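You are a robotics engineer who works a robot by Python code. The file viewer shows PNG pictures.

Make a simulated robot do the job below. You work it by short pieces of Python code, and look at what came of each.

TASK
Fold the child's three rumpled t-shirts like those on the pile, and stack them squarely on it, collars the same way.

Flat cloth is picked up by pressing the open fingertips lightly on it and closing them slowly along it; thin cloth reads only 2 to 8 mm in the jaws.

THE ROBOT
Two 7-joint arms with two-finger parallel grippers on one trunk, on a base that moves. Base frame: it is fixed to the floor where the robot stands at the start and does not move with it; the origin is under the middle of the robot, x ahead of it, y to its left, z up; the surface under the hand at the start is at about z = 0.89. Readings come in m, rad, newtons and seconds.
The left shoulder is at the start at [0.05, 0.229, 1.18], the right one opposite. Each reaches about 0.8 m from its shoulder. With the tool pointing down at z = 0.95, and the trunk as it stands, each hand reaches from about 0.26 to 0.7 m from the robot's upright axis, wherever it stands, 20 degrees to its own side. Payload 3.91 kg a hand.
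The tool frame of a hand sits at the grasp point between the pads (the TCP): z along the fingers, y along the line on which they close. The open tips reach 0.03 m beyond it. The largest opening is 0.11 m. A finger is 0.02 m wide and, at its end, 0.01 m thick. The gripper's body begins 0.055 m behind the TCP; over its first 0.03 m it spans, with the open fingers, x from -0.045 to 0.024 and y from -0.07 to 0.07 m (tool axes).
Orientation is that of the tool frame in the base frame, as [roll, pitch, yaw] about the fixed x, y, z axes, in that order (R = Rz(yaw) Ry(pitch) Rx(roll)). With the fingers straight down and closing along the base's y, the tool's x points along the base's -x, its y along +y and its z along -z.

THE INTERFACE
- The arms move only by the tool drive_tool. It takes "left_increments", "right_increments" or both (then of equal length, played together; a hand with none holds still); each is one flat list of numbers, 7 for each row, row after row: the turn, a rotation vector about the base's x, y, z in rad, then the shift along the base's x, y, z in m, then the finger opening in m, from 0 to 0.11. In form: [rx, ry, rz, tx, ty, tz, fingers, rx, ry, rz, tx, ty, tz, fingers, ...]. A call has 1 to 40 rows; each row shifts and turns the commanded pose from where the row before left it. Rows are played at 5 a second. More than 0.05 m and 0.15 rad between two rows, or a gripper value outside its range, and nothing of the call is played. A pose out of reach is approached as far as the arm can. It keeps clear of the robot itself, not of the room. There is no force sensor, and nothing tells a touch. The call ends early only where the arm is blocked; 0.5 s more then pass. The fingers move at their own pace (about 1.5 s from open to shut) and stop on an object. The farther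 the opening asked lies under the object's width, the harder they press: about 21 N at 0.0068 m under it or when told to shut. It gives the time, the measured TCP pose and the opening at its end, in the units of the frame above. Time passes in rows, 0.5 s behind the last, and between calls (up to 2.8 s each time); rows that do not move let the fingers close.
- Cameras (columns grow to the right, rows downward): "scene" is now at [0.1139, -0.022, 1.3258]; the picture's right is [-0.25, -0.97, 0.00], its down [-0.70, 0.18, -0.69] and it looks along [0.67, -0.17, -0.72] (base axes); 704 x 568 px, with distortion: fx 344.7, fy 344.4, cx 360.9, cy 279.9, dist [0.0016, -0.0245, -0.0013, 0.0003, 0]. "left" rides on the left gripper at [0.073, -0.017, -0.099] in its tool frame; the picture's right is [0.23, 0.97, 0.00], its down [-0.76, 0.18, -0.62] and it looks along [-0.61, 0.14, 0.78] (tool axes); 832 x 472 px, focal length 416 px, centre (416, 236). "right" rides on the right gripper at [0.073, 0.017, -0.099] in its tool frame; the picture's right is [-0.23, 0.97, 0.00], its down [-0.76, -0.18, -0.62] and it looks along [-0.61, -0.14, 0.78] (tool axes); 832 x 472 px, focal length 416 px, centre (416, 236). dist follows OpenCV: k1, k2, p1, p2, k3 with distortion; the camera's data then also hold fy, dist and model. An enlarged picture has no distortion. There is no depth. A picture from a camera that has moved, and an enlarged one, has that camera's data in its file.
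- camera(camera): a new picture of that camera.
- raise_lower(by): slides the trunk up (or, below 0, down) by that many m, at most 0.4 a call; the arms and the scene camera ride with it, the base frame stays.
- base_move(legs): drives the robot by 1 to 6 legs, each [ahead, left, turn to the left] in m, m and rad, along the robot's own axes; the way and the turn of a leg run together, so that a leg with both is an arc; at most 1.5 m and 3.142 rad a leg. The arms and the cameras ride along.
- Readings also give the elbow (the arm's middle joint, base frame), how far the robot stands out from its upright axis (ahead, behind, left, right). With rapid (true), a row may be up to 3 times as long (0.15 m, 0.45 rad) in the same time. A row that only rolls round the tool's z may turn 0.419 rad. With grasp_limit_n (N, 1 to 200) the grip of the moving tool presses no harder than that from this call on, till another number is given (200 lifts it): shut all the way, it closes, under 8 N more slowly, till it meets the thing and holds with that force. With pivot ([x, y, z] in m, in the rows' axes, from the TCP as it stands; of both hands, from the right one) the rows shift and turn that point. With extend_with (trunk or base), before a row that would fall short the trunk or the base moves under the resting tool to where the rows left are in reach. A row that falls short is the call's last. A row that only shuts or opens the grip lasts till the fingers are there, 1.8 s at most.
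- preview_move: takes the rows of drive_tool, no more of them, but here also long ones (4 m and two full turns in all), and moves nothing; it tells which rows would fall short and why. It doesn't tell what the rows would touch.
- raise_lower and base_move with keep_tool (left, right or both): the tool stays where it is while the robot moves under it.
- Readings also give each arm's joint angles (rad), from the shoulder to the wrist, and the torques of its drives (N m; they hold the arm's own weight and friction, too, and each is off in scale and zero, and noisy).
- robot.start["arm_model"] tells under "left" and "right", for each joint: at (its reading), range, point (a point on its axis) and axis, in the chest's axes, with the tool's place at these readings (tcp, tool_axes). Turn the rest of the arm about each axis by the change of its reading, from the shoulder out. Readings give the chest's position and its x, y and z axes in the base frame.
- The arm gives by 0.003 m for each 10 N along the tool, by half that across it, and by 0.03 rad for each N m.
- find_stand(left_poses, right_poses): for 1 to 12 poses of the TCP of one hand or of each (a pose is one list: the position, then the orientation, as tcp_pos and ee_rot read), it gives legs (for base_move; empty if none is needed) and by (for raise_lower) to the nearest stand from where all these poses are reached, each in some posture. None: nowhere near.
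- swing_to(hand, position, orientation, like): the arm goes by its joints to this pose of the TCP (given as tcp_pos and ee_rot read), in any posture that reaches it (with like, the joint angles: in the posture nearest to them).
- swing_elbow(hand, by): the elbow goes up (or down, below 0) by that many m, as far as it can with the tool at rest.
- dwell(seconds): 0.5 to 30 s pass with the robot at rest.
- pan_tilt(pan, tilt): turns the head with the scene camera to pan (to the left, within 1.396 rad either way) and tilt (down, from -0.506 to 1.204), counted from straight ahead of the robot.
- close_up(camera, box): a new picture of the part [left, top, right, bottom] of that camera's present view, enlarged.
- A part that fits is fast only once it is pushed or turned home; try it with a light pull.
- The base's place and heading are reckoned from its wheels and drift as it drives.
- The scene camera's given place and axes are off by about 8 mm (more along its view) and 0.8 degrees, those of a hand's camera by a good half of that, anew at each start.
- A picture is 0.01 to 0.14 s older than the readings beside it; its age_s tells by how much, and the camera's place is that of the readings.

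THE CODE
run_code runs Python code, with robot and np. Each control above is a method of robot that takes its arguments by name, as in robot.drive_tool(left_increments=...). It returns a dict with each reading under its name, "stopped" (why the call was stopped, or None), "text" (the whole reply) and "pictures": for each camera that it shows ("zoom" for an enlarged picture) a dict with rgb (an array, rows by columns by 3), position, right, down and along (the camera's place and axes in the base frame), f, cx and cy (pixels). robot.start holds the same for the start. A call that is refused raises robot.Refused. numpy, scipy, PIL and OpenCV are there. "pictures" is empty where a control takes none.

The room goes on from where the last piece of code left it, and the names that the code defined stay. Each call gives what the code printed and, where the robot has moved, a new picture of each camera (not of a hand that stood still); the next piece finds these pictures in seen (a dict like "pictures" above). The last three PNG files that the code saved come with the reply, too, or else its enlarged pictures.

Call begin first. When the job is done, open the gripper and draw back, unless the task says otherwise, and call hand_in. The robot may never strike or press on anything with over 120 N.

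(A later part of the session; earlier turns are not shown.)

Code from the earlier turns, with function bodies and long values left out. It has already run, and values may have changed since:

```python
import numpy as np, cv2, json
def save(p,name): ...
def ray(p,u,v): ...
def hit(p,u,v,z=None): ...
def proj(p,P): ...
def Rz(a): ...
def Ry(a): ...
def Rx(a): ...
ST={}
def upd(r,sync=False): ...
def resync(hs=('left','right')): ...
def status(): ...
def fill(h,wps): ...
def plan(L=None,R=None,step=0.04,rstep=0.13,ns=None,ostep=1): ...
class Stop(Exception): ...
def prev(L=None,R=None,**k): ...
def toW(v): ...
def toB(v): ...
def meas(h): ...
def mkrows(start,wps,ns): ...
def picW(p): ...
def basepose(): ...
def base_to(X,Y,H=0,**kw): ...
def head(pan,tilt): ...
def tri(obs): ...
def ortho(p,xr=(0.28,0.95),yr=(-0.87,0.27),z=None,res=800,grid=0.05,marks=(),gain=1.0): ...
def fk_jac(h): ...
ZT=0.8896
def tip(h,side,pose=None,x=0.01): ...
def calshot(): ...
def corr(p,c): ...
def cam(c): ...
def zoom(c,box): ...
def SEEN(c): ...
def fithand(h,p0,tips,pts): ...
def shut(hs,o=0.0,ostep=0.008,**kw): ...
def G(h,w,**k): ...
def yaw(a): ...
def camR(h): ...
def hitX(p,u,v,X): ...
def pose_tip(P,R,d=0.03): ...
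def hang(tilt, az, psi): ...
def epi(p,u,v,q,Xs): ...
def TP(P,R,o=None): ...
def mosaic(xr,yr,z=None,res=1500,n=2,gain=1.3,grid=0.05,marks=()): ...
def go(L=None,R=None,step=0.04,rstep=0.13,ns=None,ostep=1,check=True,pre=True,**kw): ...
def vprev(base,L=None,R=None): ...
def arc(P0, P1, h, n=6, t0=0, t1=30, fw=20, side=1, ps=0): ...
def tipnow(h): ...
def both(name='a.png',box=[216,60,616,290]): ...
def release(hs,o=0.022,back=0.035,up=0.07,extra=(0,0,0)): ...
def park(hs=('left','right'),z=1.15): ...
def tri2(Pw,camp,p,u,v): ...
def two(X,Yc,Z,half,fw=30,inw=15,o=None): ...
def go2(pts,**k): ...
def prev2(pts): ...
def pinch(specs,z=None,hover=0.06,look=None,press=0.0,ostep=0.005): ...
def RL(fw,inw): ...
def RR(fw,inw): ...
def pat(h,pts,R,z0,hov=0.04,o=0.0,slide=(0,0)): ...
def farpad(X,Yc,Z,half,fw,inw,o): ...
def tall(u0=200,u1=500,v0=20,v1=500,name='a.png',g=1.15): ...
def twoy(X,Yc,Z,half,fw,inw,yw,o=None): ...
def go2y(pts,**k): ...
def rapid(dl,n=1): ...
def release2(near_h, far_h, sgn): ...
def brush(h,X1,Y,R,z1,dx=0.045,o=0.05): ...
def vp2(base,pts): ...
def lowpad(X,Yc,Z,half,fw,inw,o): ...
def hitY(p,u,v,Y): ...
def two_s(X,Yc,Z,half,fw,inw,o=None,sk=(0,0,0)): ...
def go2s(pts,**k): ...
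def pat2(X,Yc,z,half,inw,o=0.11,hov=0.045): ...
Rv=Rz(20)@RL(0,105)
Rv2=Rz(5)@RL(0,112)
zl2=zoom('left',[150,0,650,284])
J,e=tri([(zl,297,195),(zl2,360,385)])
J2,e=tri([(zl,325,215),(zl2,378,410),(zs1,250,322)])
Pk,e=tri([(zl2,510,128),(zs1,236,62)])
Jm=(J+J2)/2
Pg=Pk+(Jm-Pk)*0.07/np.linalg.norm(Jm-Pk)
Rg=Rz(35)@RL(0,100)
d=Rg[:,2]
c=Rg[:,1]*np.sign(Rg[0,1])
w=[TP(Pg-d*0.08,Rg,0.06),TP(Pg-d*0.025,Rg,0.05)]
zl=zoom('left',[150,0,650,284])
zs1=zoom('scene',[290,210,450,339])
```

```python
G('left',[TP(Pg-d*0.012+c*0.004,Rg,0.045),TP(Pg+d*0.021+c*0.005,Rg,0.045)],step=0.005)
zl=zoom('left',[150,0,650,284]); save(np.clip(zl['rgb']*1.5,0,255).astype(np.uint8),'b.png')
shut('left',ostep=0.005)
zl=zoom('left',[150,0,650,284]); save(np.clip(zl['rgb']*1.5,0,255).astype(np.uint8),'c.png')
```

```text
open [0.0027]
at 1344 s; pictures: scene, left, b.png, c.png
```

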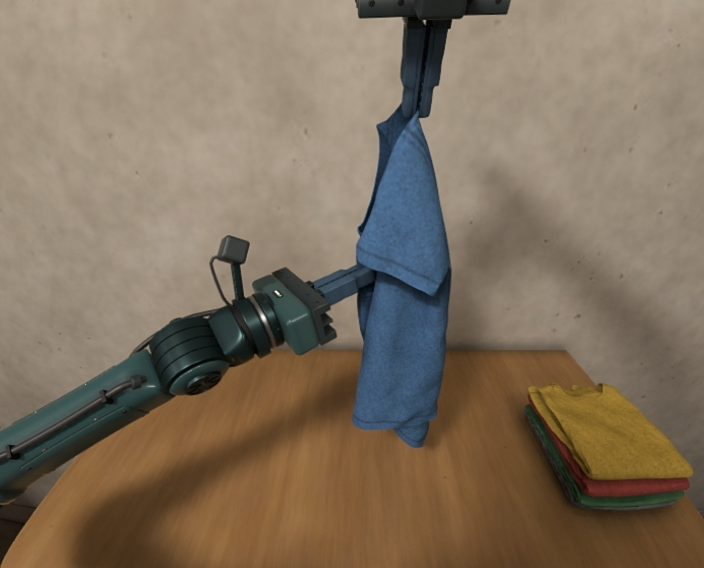

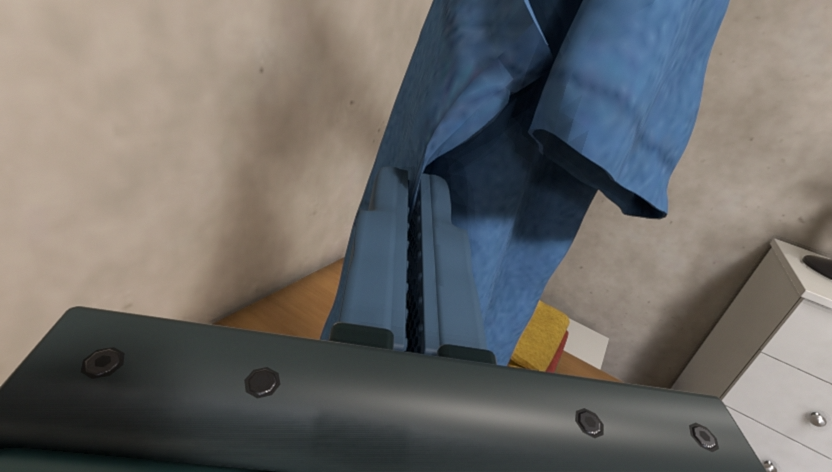

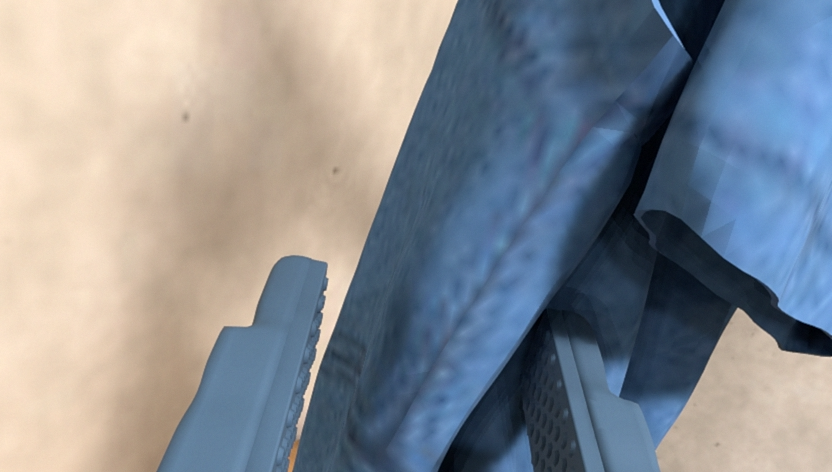

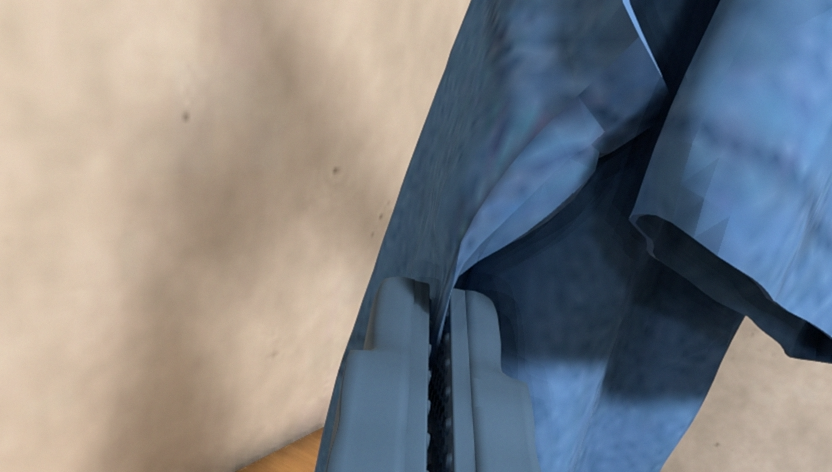

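```python
Yc=-0.32
L=[TP([0.585,-0.245,1.275],Rz(15)@RL(0,90)),TP([0.58,-0.23,1.30],RL(15,55)),TP([0.58,Yc+0.095,1.345],RL(25,20))]
R=[TP([0.575,-0.36,1.42],Ry(-28)@yaw(-140)),TP([0.58,-0.395,1.385],Ry(-26)@Rx(10)@yaw(-105)),TP([0.58,Yc-0.095,1.345],RR(25,20))]
print(prev(L=L,R=R)); go(L=L,R=R,step=0.015,rstep=0.09); upd(robot.dwell(seconds=2)); status()
zs1=zoom('scene',[200,140,580,447]); save(np.clip(zs1['rgb']*1.4,0,255).astype(np.uint8),'a.png')
```

```text
every row is in reach
left p [ 0.5691 -0.2147  1.3702] err [ 0.001   0.0001 -0.0003] rerr 0.007 open 0.0026 q [ 2.56  0.42 -2.17  1.46 -0.75  1.07 -0.85] elb [0.28 0.03 1.5 ]
right p [ 0.5689 -0.426   1.3682] err [ 0.0008 -0.0007 -0.0023] rerr 0.005 open 0.0025 q [ 2.35  0.66 -1.85  1.51 -1.05  1.28 -0.8 ] elb [ 0.22 -0.72  1.44]
t 1351.4 base [0.0217, -0.2946, -0.104] chest [0.0236, -0.2933, 1.2675]
at 1352 s; pictures: scene, right, left, a.png
```

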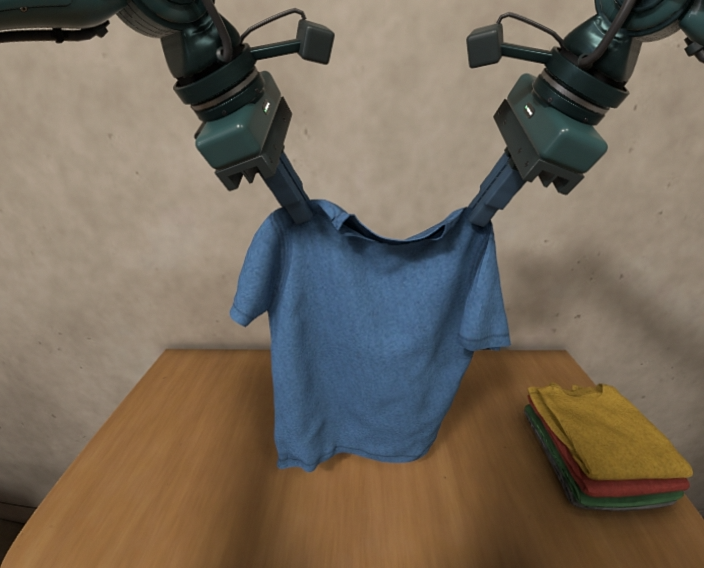

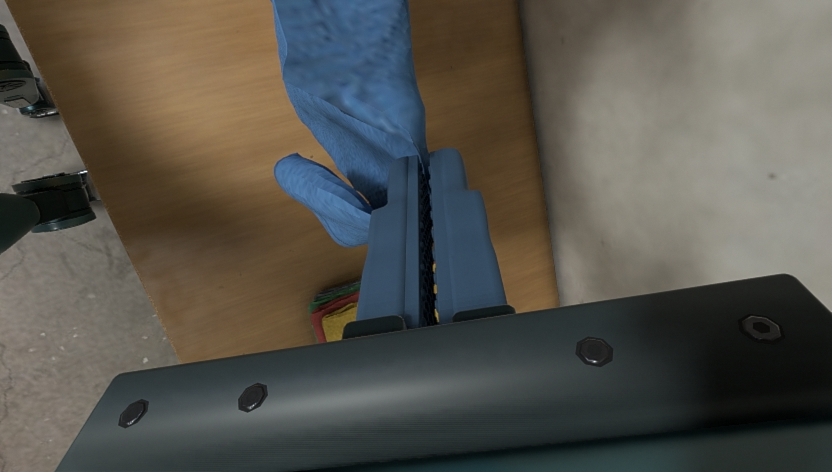

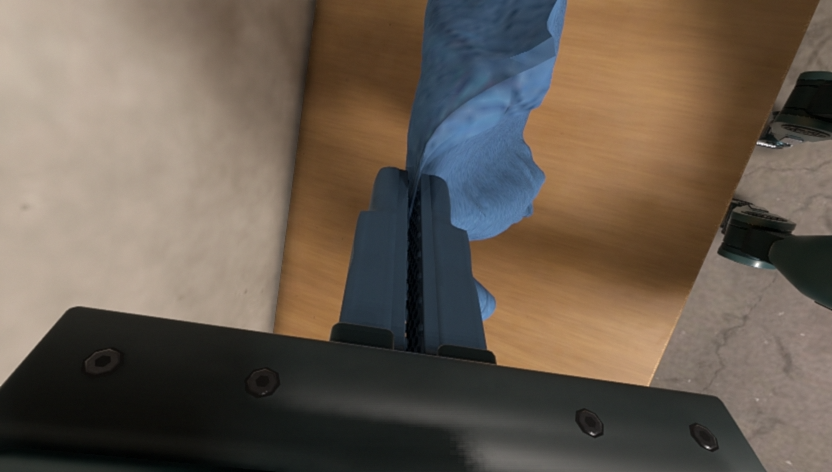

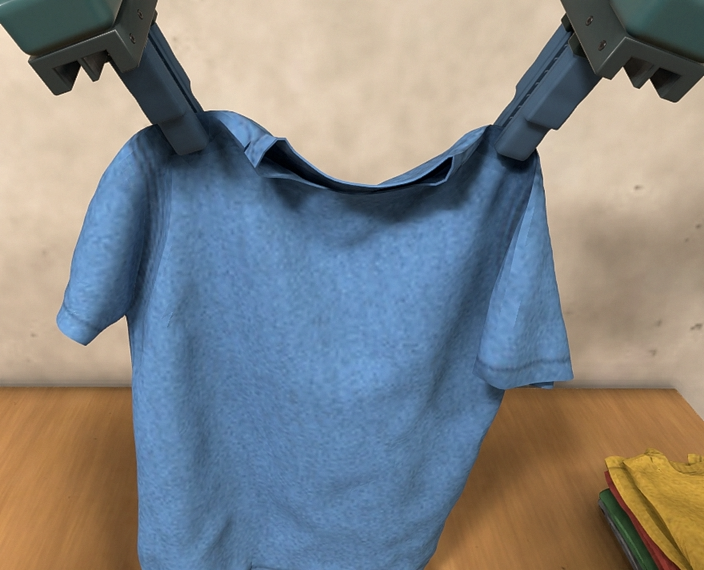

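```python
go2([(0.58,Yc,1.345,0.105,25,12),(0.58,Yc,1.345,0.111,25,10)],step=0.004); upd(robot.dwell(seconds=1)); print(ST['left_opening'],ST['right_opening'])
zs1=zoom('scene',[200,140,580,447]); save(np.clip(zs1['rgb']*1.4,0,255).astype(np.uint8),'a.png')
```

```text
0.0026 0.0025
at 1357 s; pictures: scene, right, left, a.png
```

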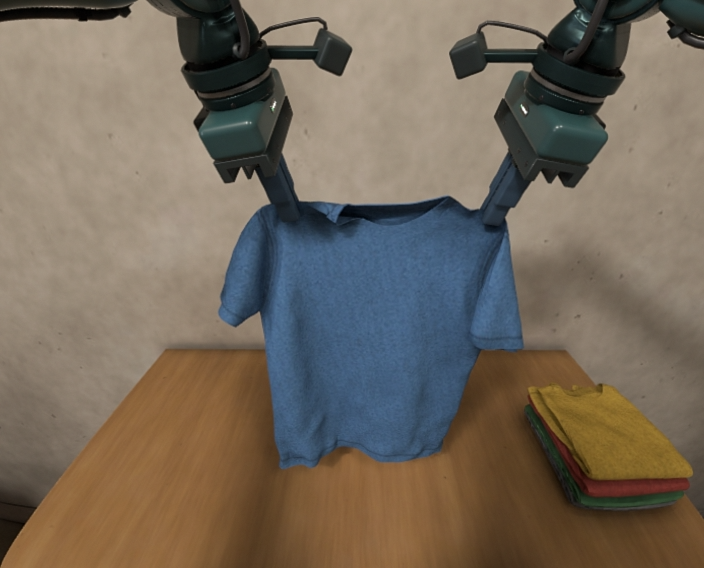

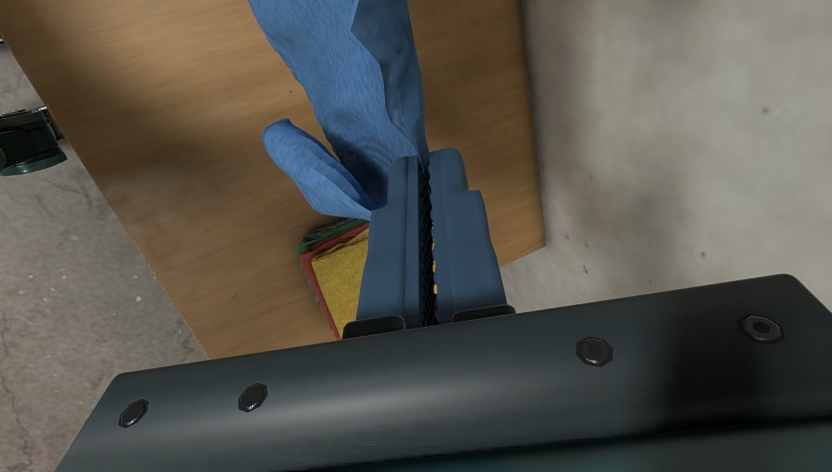

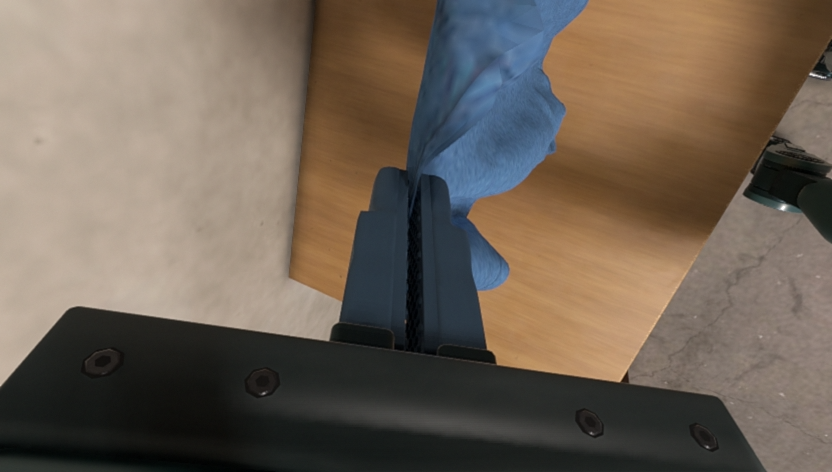

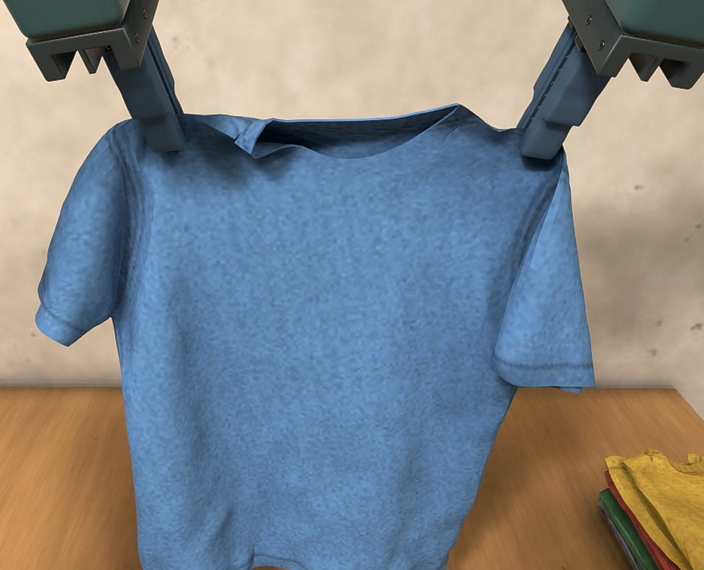

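```python
go2([(0.60,Yc,1.335,0.113,25,10)],step=0.01)
rapid([[-0.07,0,0.03],[0.07,0,-0.03]],4); upd(robot.dwell(seconds=3)); print(ST['left_opening'],ST['right_opening'])
head(0,0.6)
zs1=zoom('scene',[180,100,580,423]); save(np.clip(zs1['rgb']*1.4,0,255).astype(np.uint8),'a.png')
```

```text
None []
0.0026 0.0025
at 1366 s; pictures: scene, right, left, a.png
```

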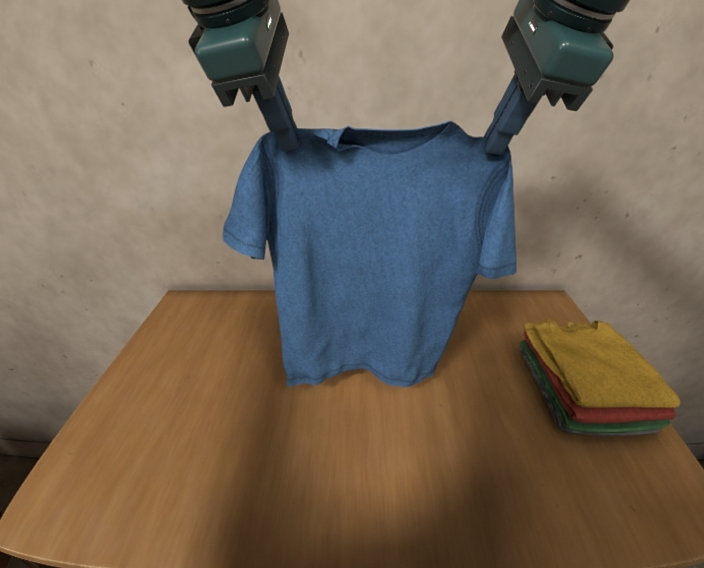

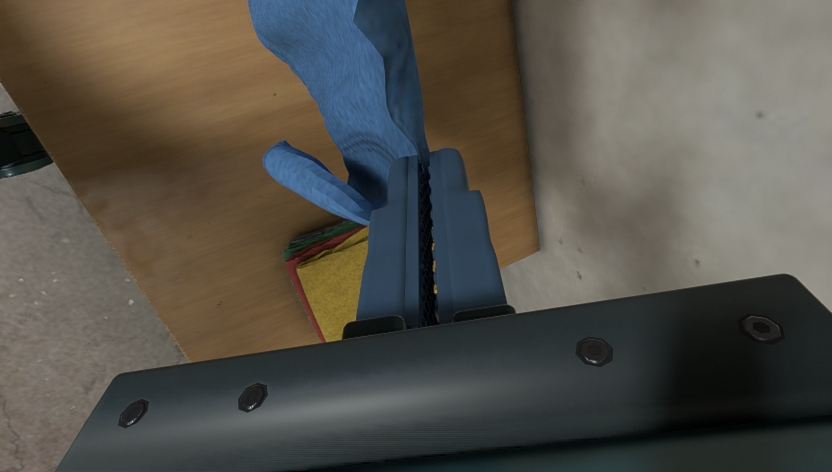

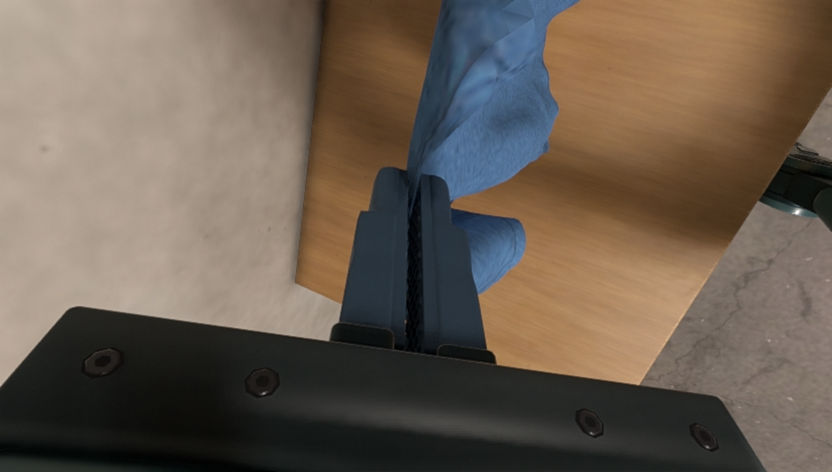

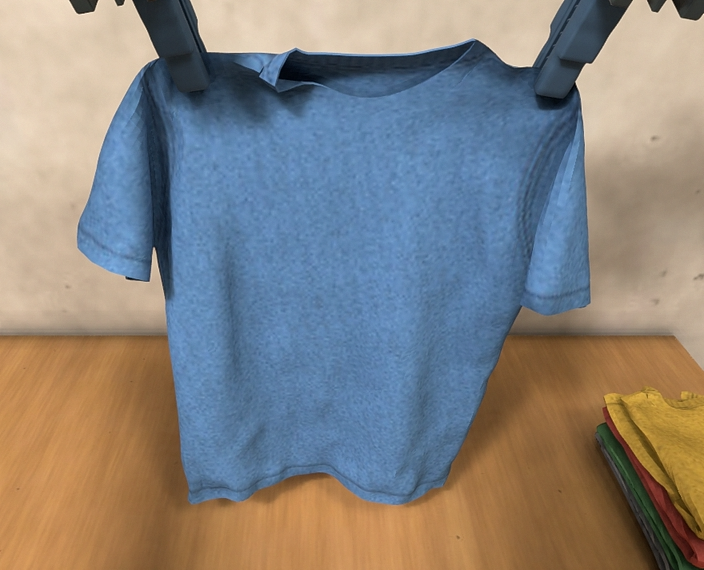

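```python
H=0.113
base_to(0.155,Yc,0); head(0,0.75)
go2([(0.76,Yc,1.32,H,26,10),(0.83,Yc,1.305,H,28,10)],step=0.02); upd(robot.dwell(seconds=2))
zs1=zoom('scene',[230,60,500,278]); save(np.clip(zs1['rgb']*1.4,0,255).astype(np.uint8),'a.png')
go2([(0.826,Yc,1.283,H,28,10),(0.79,Yc,1.26,H,28,10),(0.74,Yc,1.235,H,28,10)],step=0.012)
```

```text
base [ 0.1522 -0.3194 -0.3134] None
at 1378 s; pictures: scene, right, left, a.png
```

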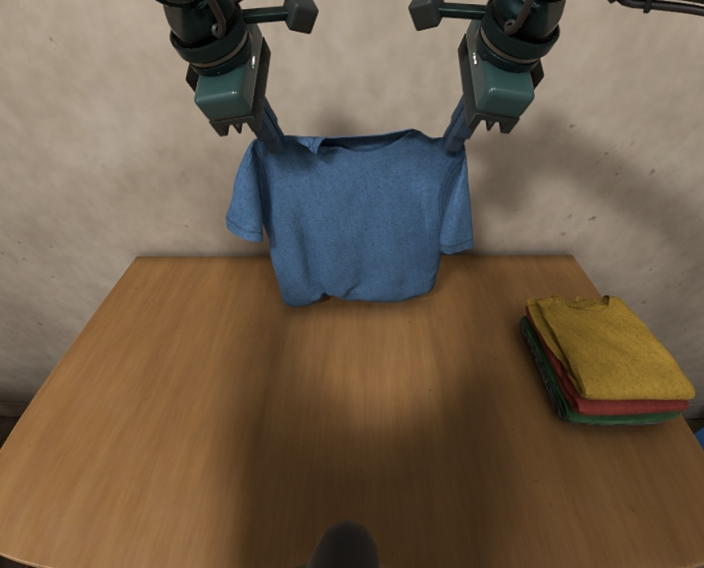

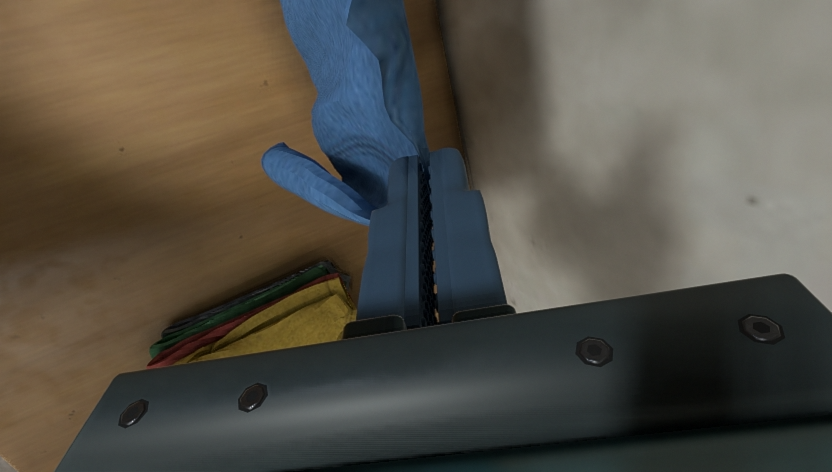

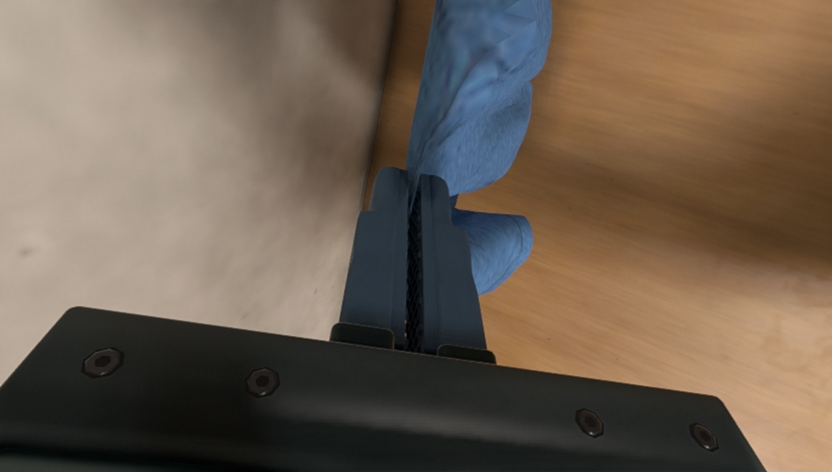

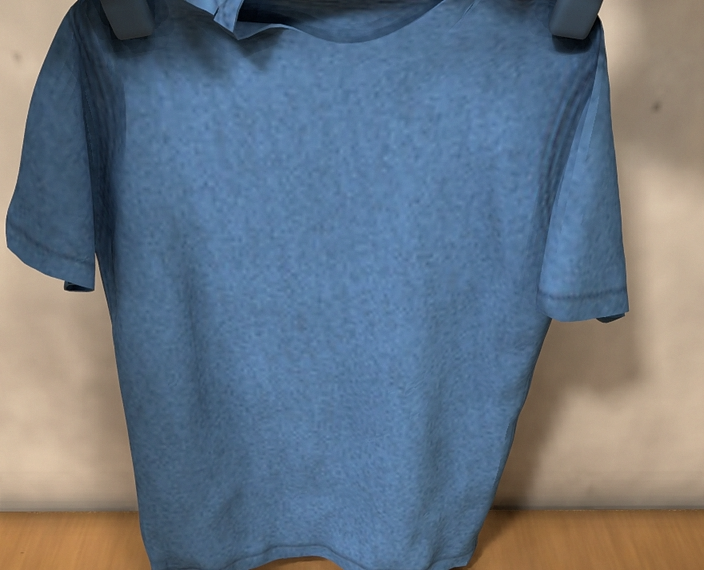

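```python
go2([(0.61,Yc,1.14,H,28,10)],step=0.015)
base_to(0.0,Yc,0,keep_tool='both')
go2([(0.52,Yc,1.06,H,28,10)],step=0.015); head(0,0.85)
zs1=zoom('scene',[210,130,530,388]); save(np.clip(zs1['rgb']*1.4,0,255).astype(np.uint8),'a.png')
```

```text
base [-0.0006 -0.3207 -0.3134] None
at 1390 s; pictures: scene, right, left, a.png
```

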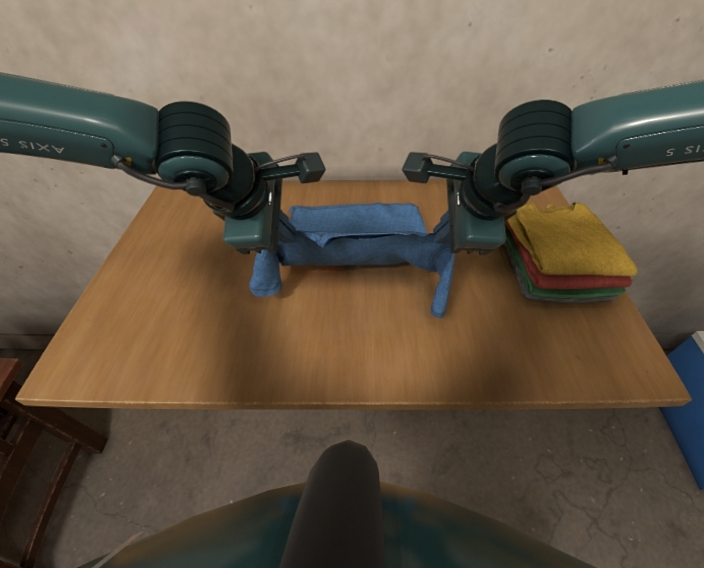

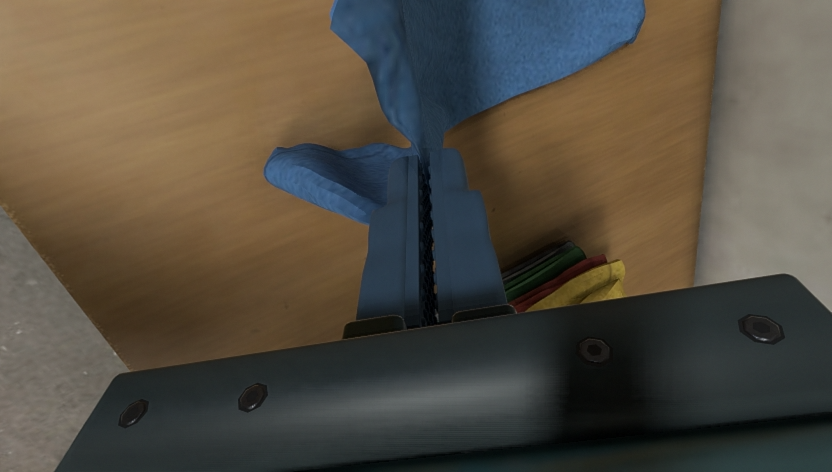

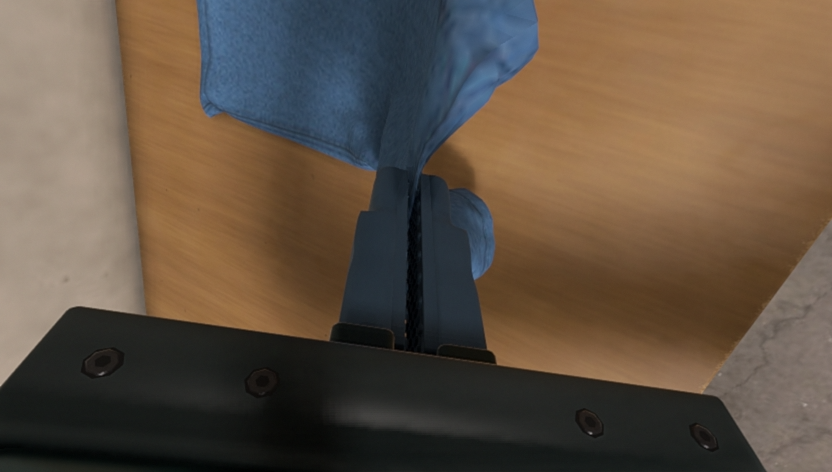

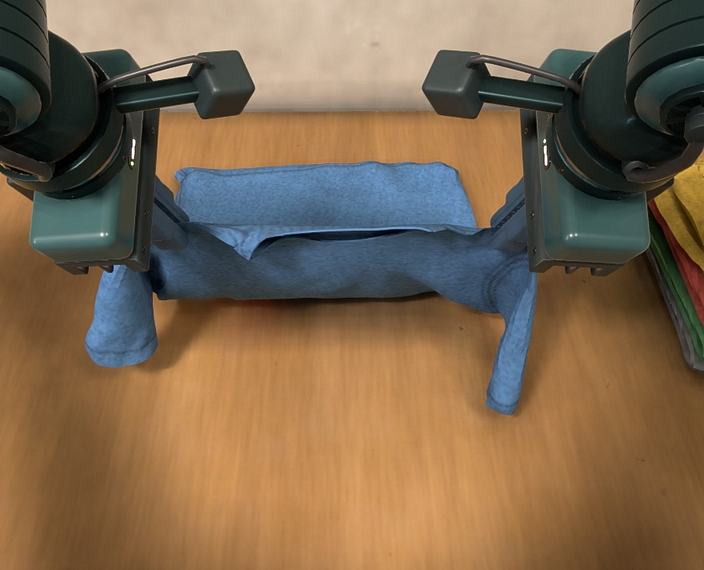

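```python
go2([(0.50,Yc,1.032,H,28,10)],step=0.008)
zs1=zoom('scene',[210,150,530,408]); save(np.clip(zs1['rgb']*1.4,0,255).astype(np.uint8),'a.png')
go2([(0.495,Yc,1.02,0.09,28,18),(0.485,Yc,0.995,0.062,28,28)],step=0.006)
zs1=zoom('scene',[210,150,530,408]); save(np.clip(zs1['rgb']*1.4,0,255).astype(np.uint8),'b.png')
```

```text
at 1396 s; pictures: scene, right, left, a.png, b.png
```

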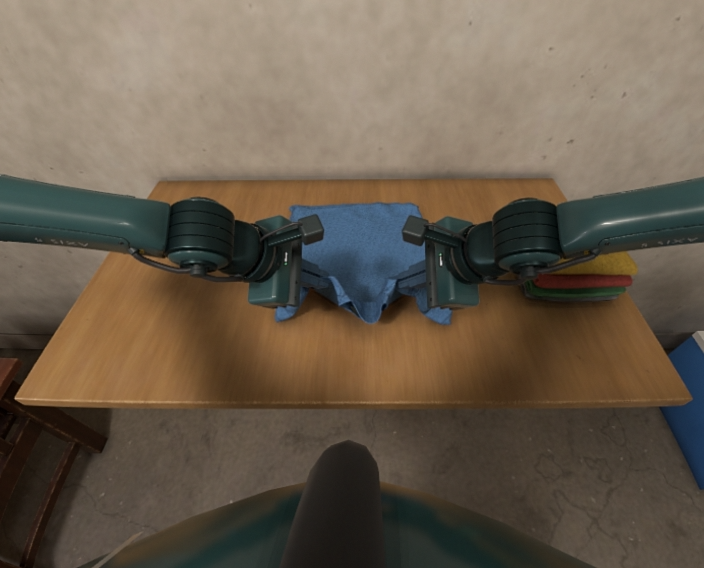

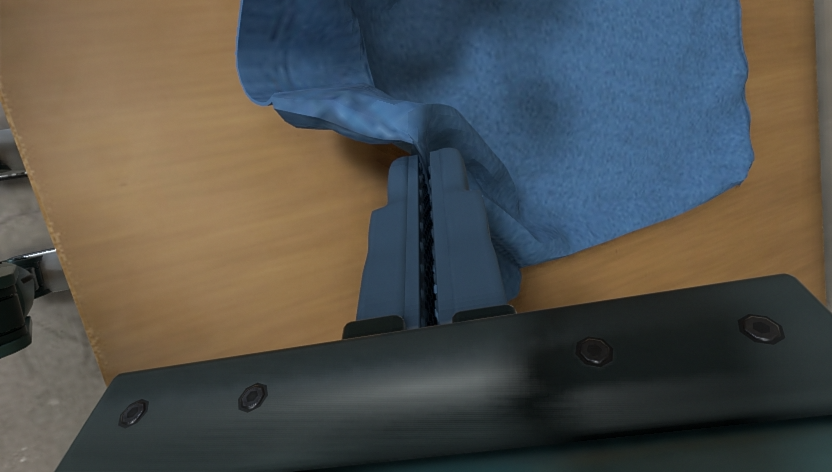

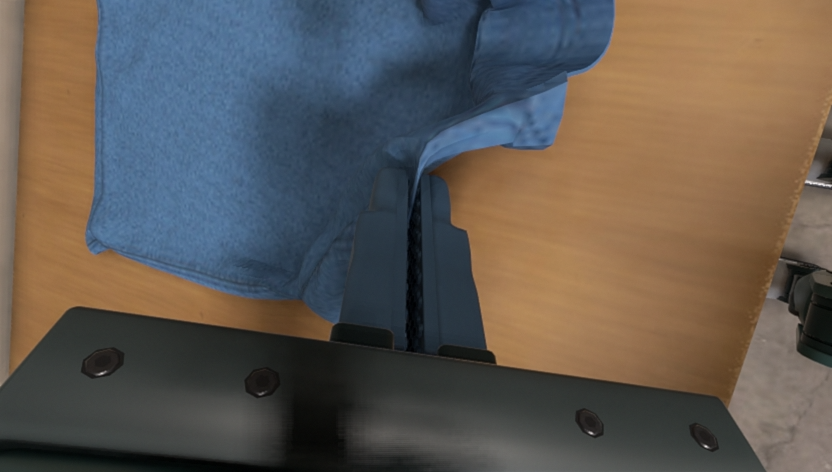

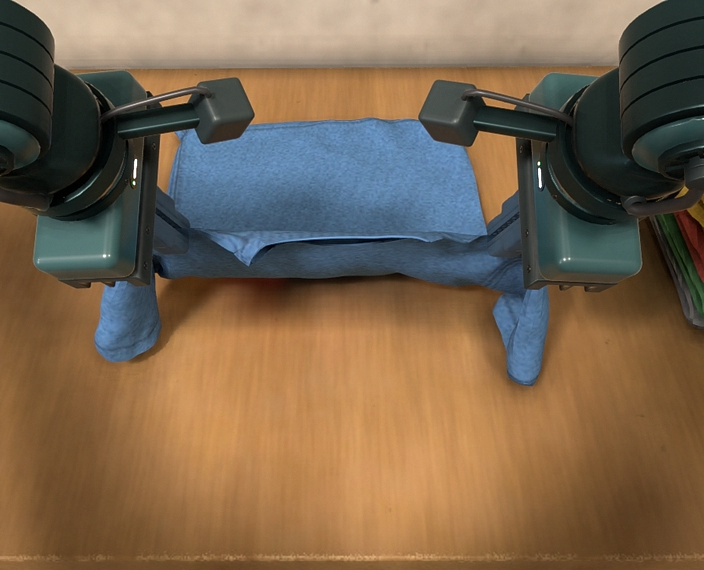

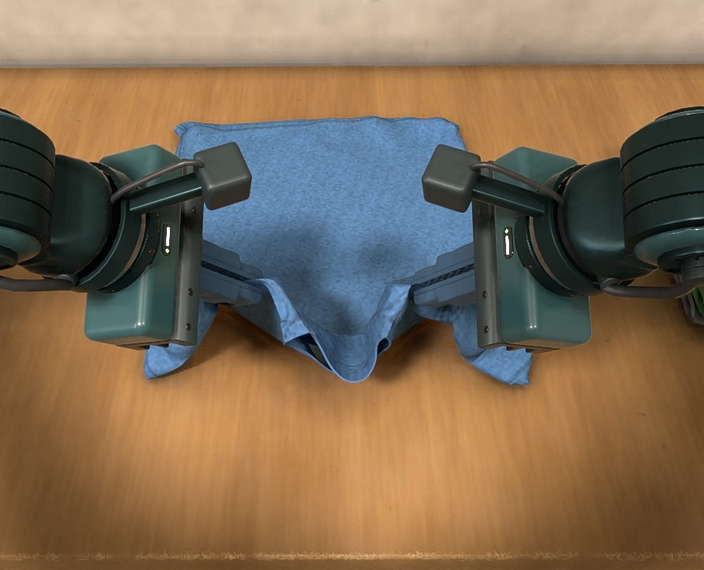

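```python
go2([(0.465,Yc,0.96,0.066,29,26)],step=0.006)
zs1=zoom('scene',[210,170,530,428]); save(np.clip(zs1['rgb']*1.4,0,255).astype(np.uint8),'a.png')
go2([(0.445,Yc,0.94,0.09,30,18),(0.425,Yc,0.93,H,30,10)],step=0.006)
zs1=zoom('scene',[210,170,530,428]); save(np.clip(zs1['rgb']*1.4,0,255).astype(np.uint8),'b.png')
```

```text
at 1400 s; pictures: scene, right, left, a.png, b.png
```

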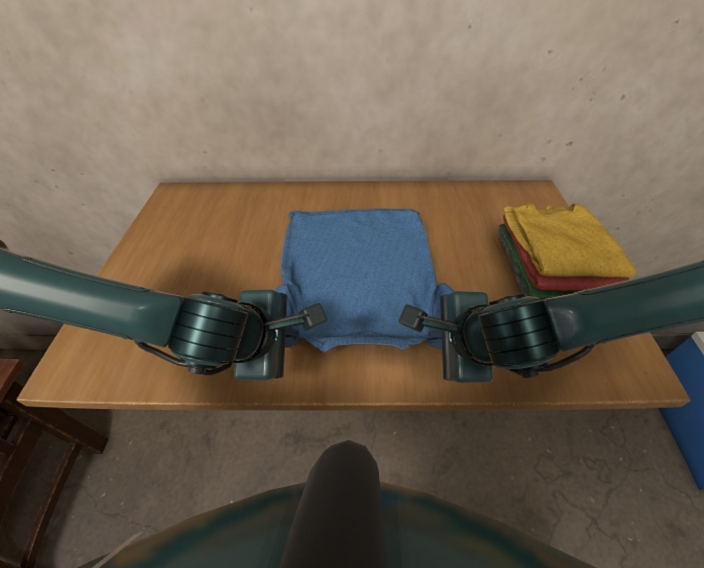

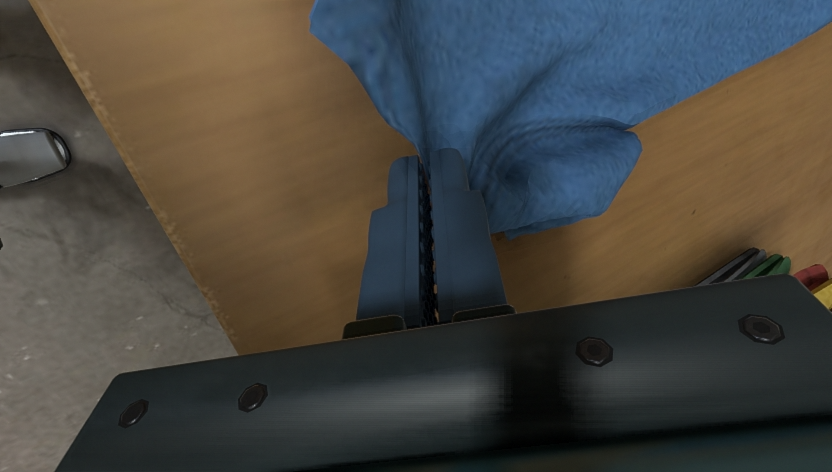

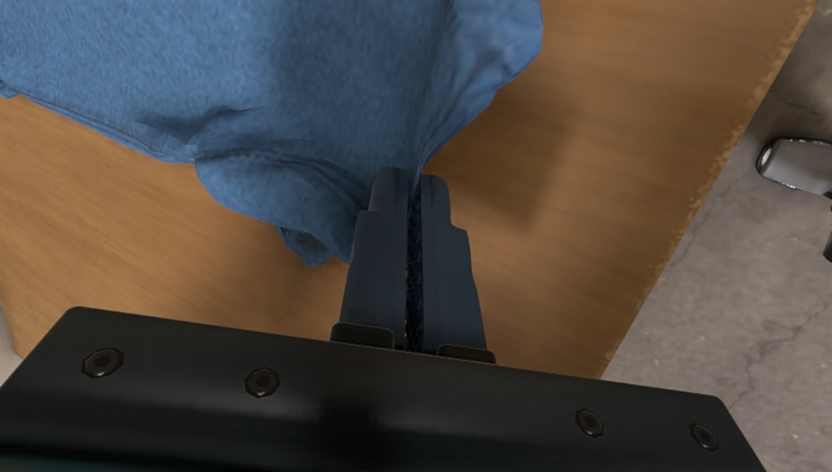

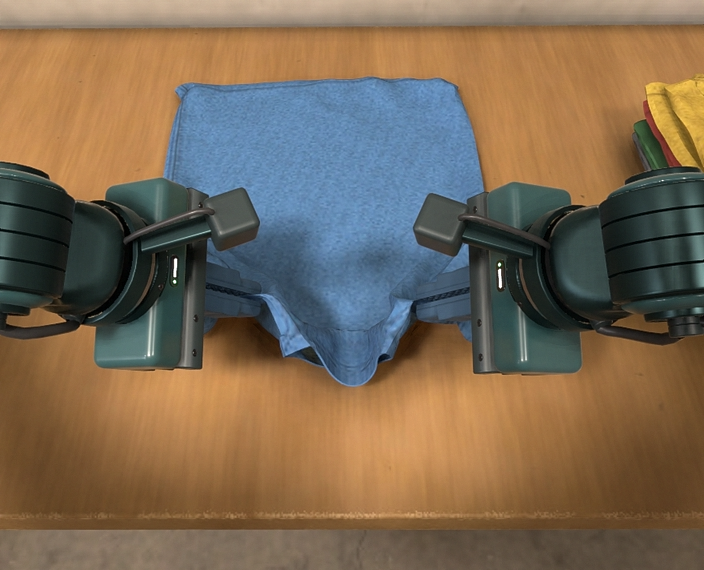

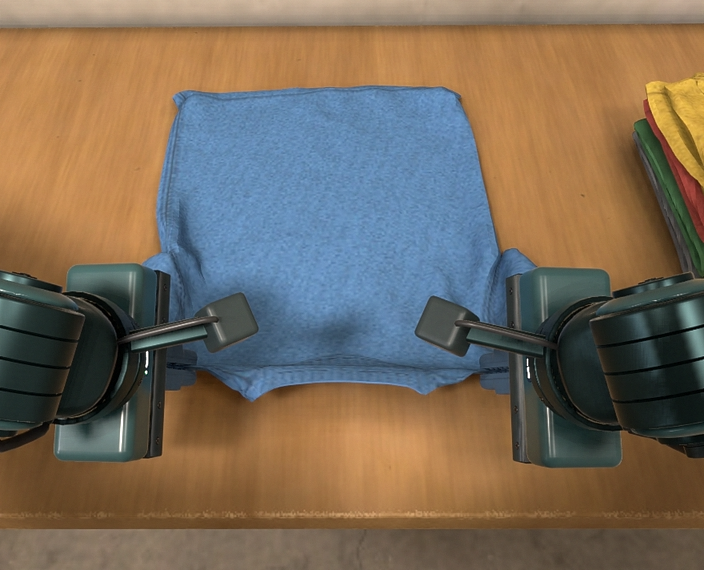

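```python
go2([(0.40,Yc,0.915,H,31,10),(0.385,Yc,0.904,H,32,10)],step=0.006)
go2([(0.385,Yc,0.909,H,32,10,0.022),(0.385,Yc,0.909,H,32,10,0.022),(0.355,Yc,0.913,H,28,10,0.022),(0.35,Yc,0.99,H+0.01,20,12,0.04)],ns=[3,1,5,3])
park()
base_to(0.05,Yc,0); head(0,0.95)
save(mosaic((0.30,0.85),(-0.62,-0.02),z=ZT+0.004,gain=1.5),'m.png')
```

```text
base [ 0.0474 -0.3163 -0.1988] None
at 1411 s; pictures: scene, right, left, m.png
```

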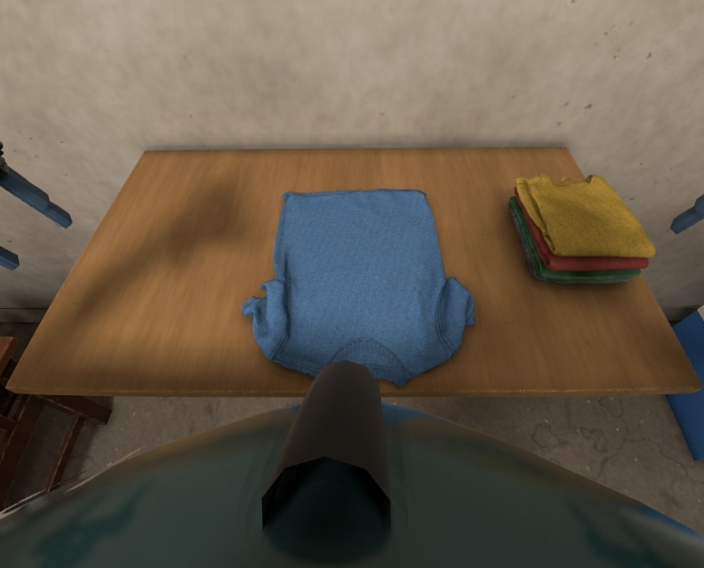

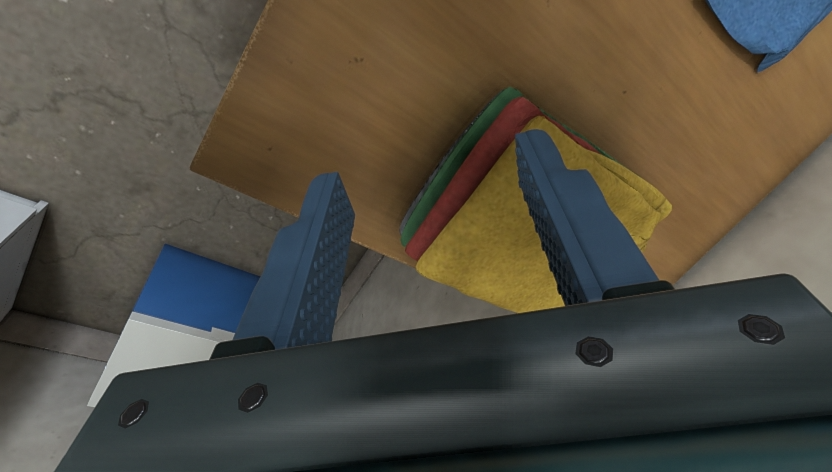

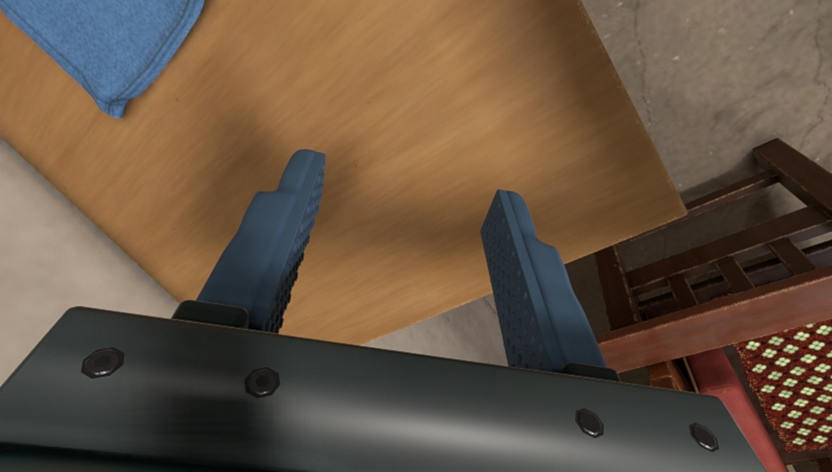

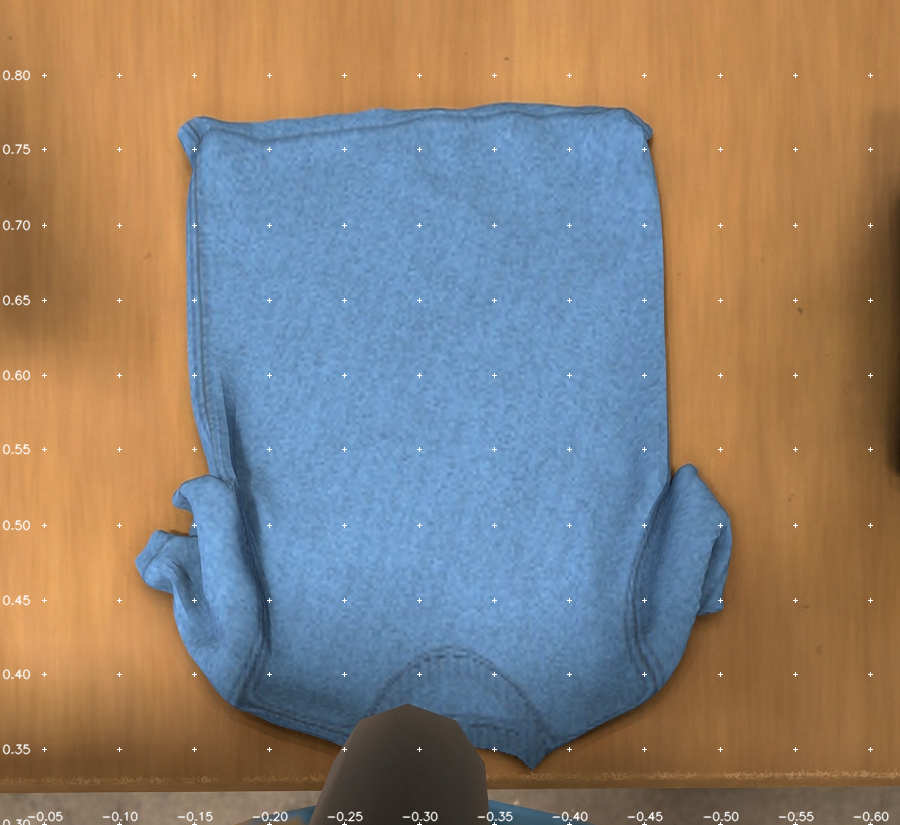

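```python
go(L=[TP([0.47,-0.07,0.99],RL(0,35),0.11)],R=[TP([0.47,-0.55,0.99],RR(0,35),0.11)])
zl=zoom('left',[190,0,690,284]); zr=zoom('right',[190,0,690,284])
save(np.vstack([np.clip(z['rgb']*1.5,0,255).astype(np.uint8) for z in (zl,zr)]),'a.png')
```

```text
at 1414 s; pictures: scene, right, left, a.png
```

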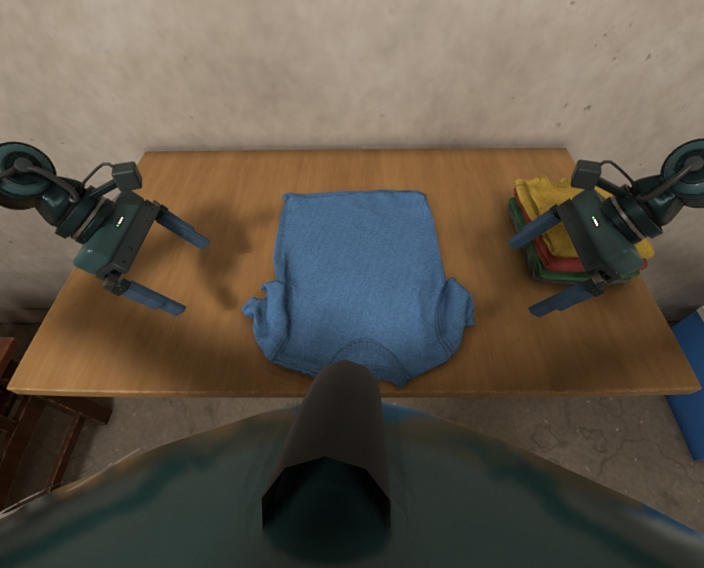

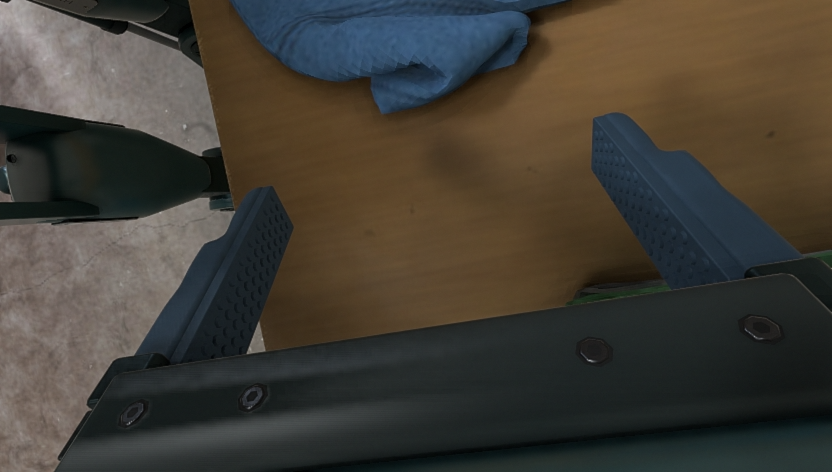

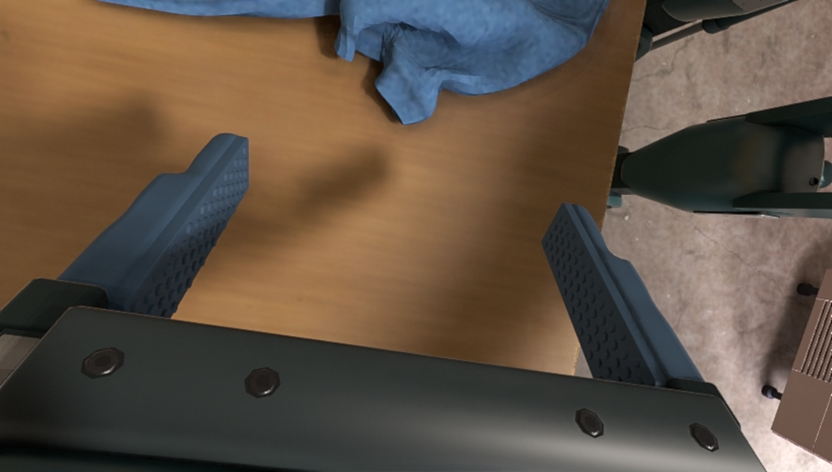

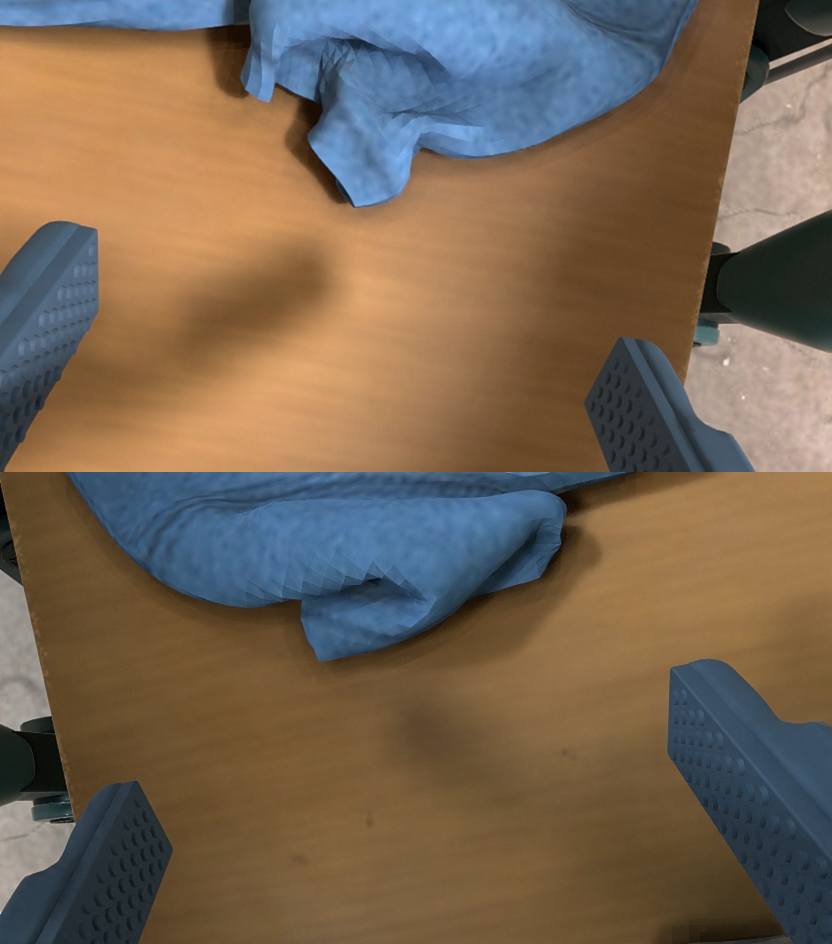

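```python
for uv in [(356,207),(308,138),(410,185),(415,150)]: print('L',hit(zl,*uv,ZT+0.005).round(3))
for uv in [(320,188),(302,130),(420,160),(380,110)]: print('R',hit(zr,*uv,ZT+0.005).round(3))
go(L=[TP([0.47,-0.10,1.0],yaw(0),0.04)],R=[TP([0.44,-0.51,1.0],RR(0,12),0.04)])
pinch({'left':((0.472,-0.130),(0,1),yaw(0),0.035),'right':((0.461,-0.496),(-1,0),RR(0,12),0.038)},look=lambda:both('a.png'))
go(L=[TP(tipnow('left')+[-0.005,0.012,0.02],yaw(0))],R=[TP(tipnow('right')+[0,-0.012,0.02],RR(0,12))],step=0.006); print(ST['left_opening'],ST['right_opening'])
```

```text
L [ 0.468 -0.116  0.895]
L [ 0.488 -0.135  0.895]
L [ 0.451 -0.127  0.895]
L [ 0.451 -0.139  0.895]
R [ 0.442 -0.498  0.895]
R [ 0.439 -0.477  0.895]
R [ 0.477 -0.496  0.895]
R [ 0.467 -0.477  0.895]
pinch {'left': (0.0021, array([ 0.0018, -0.0003,  0.0027])), 'right': (0.0026, array([ 0.0011, -0.0004,  0.0008]))}
0.0021 0.0026
at 1423 s; pictures: scene, right, left, a.png
```

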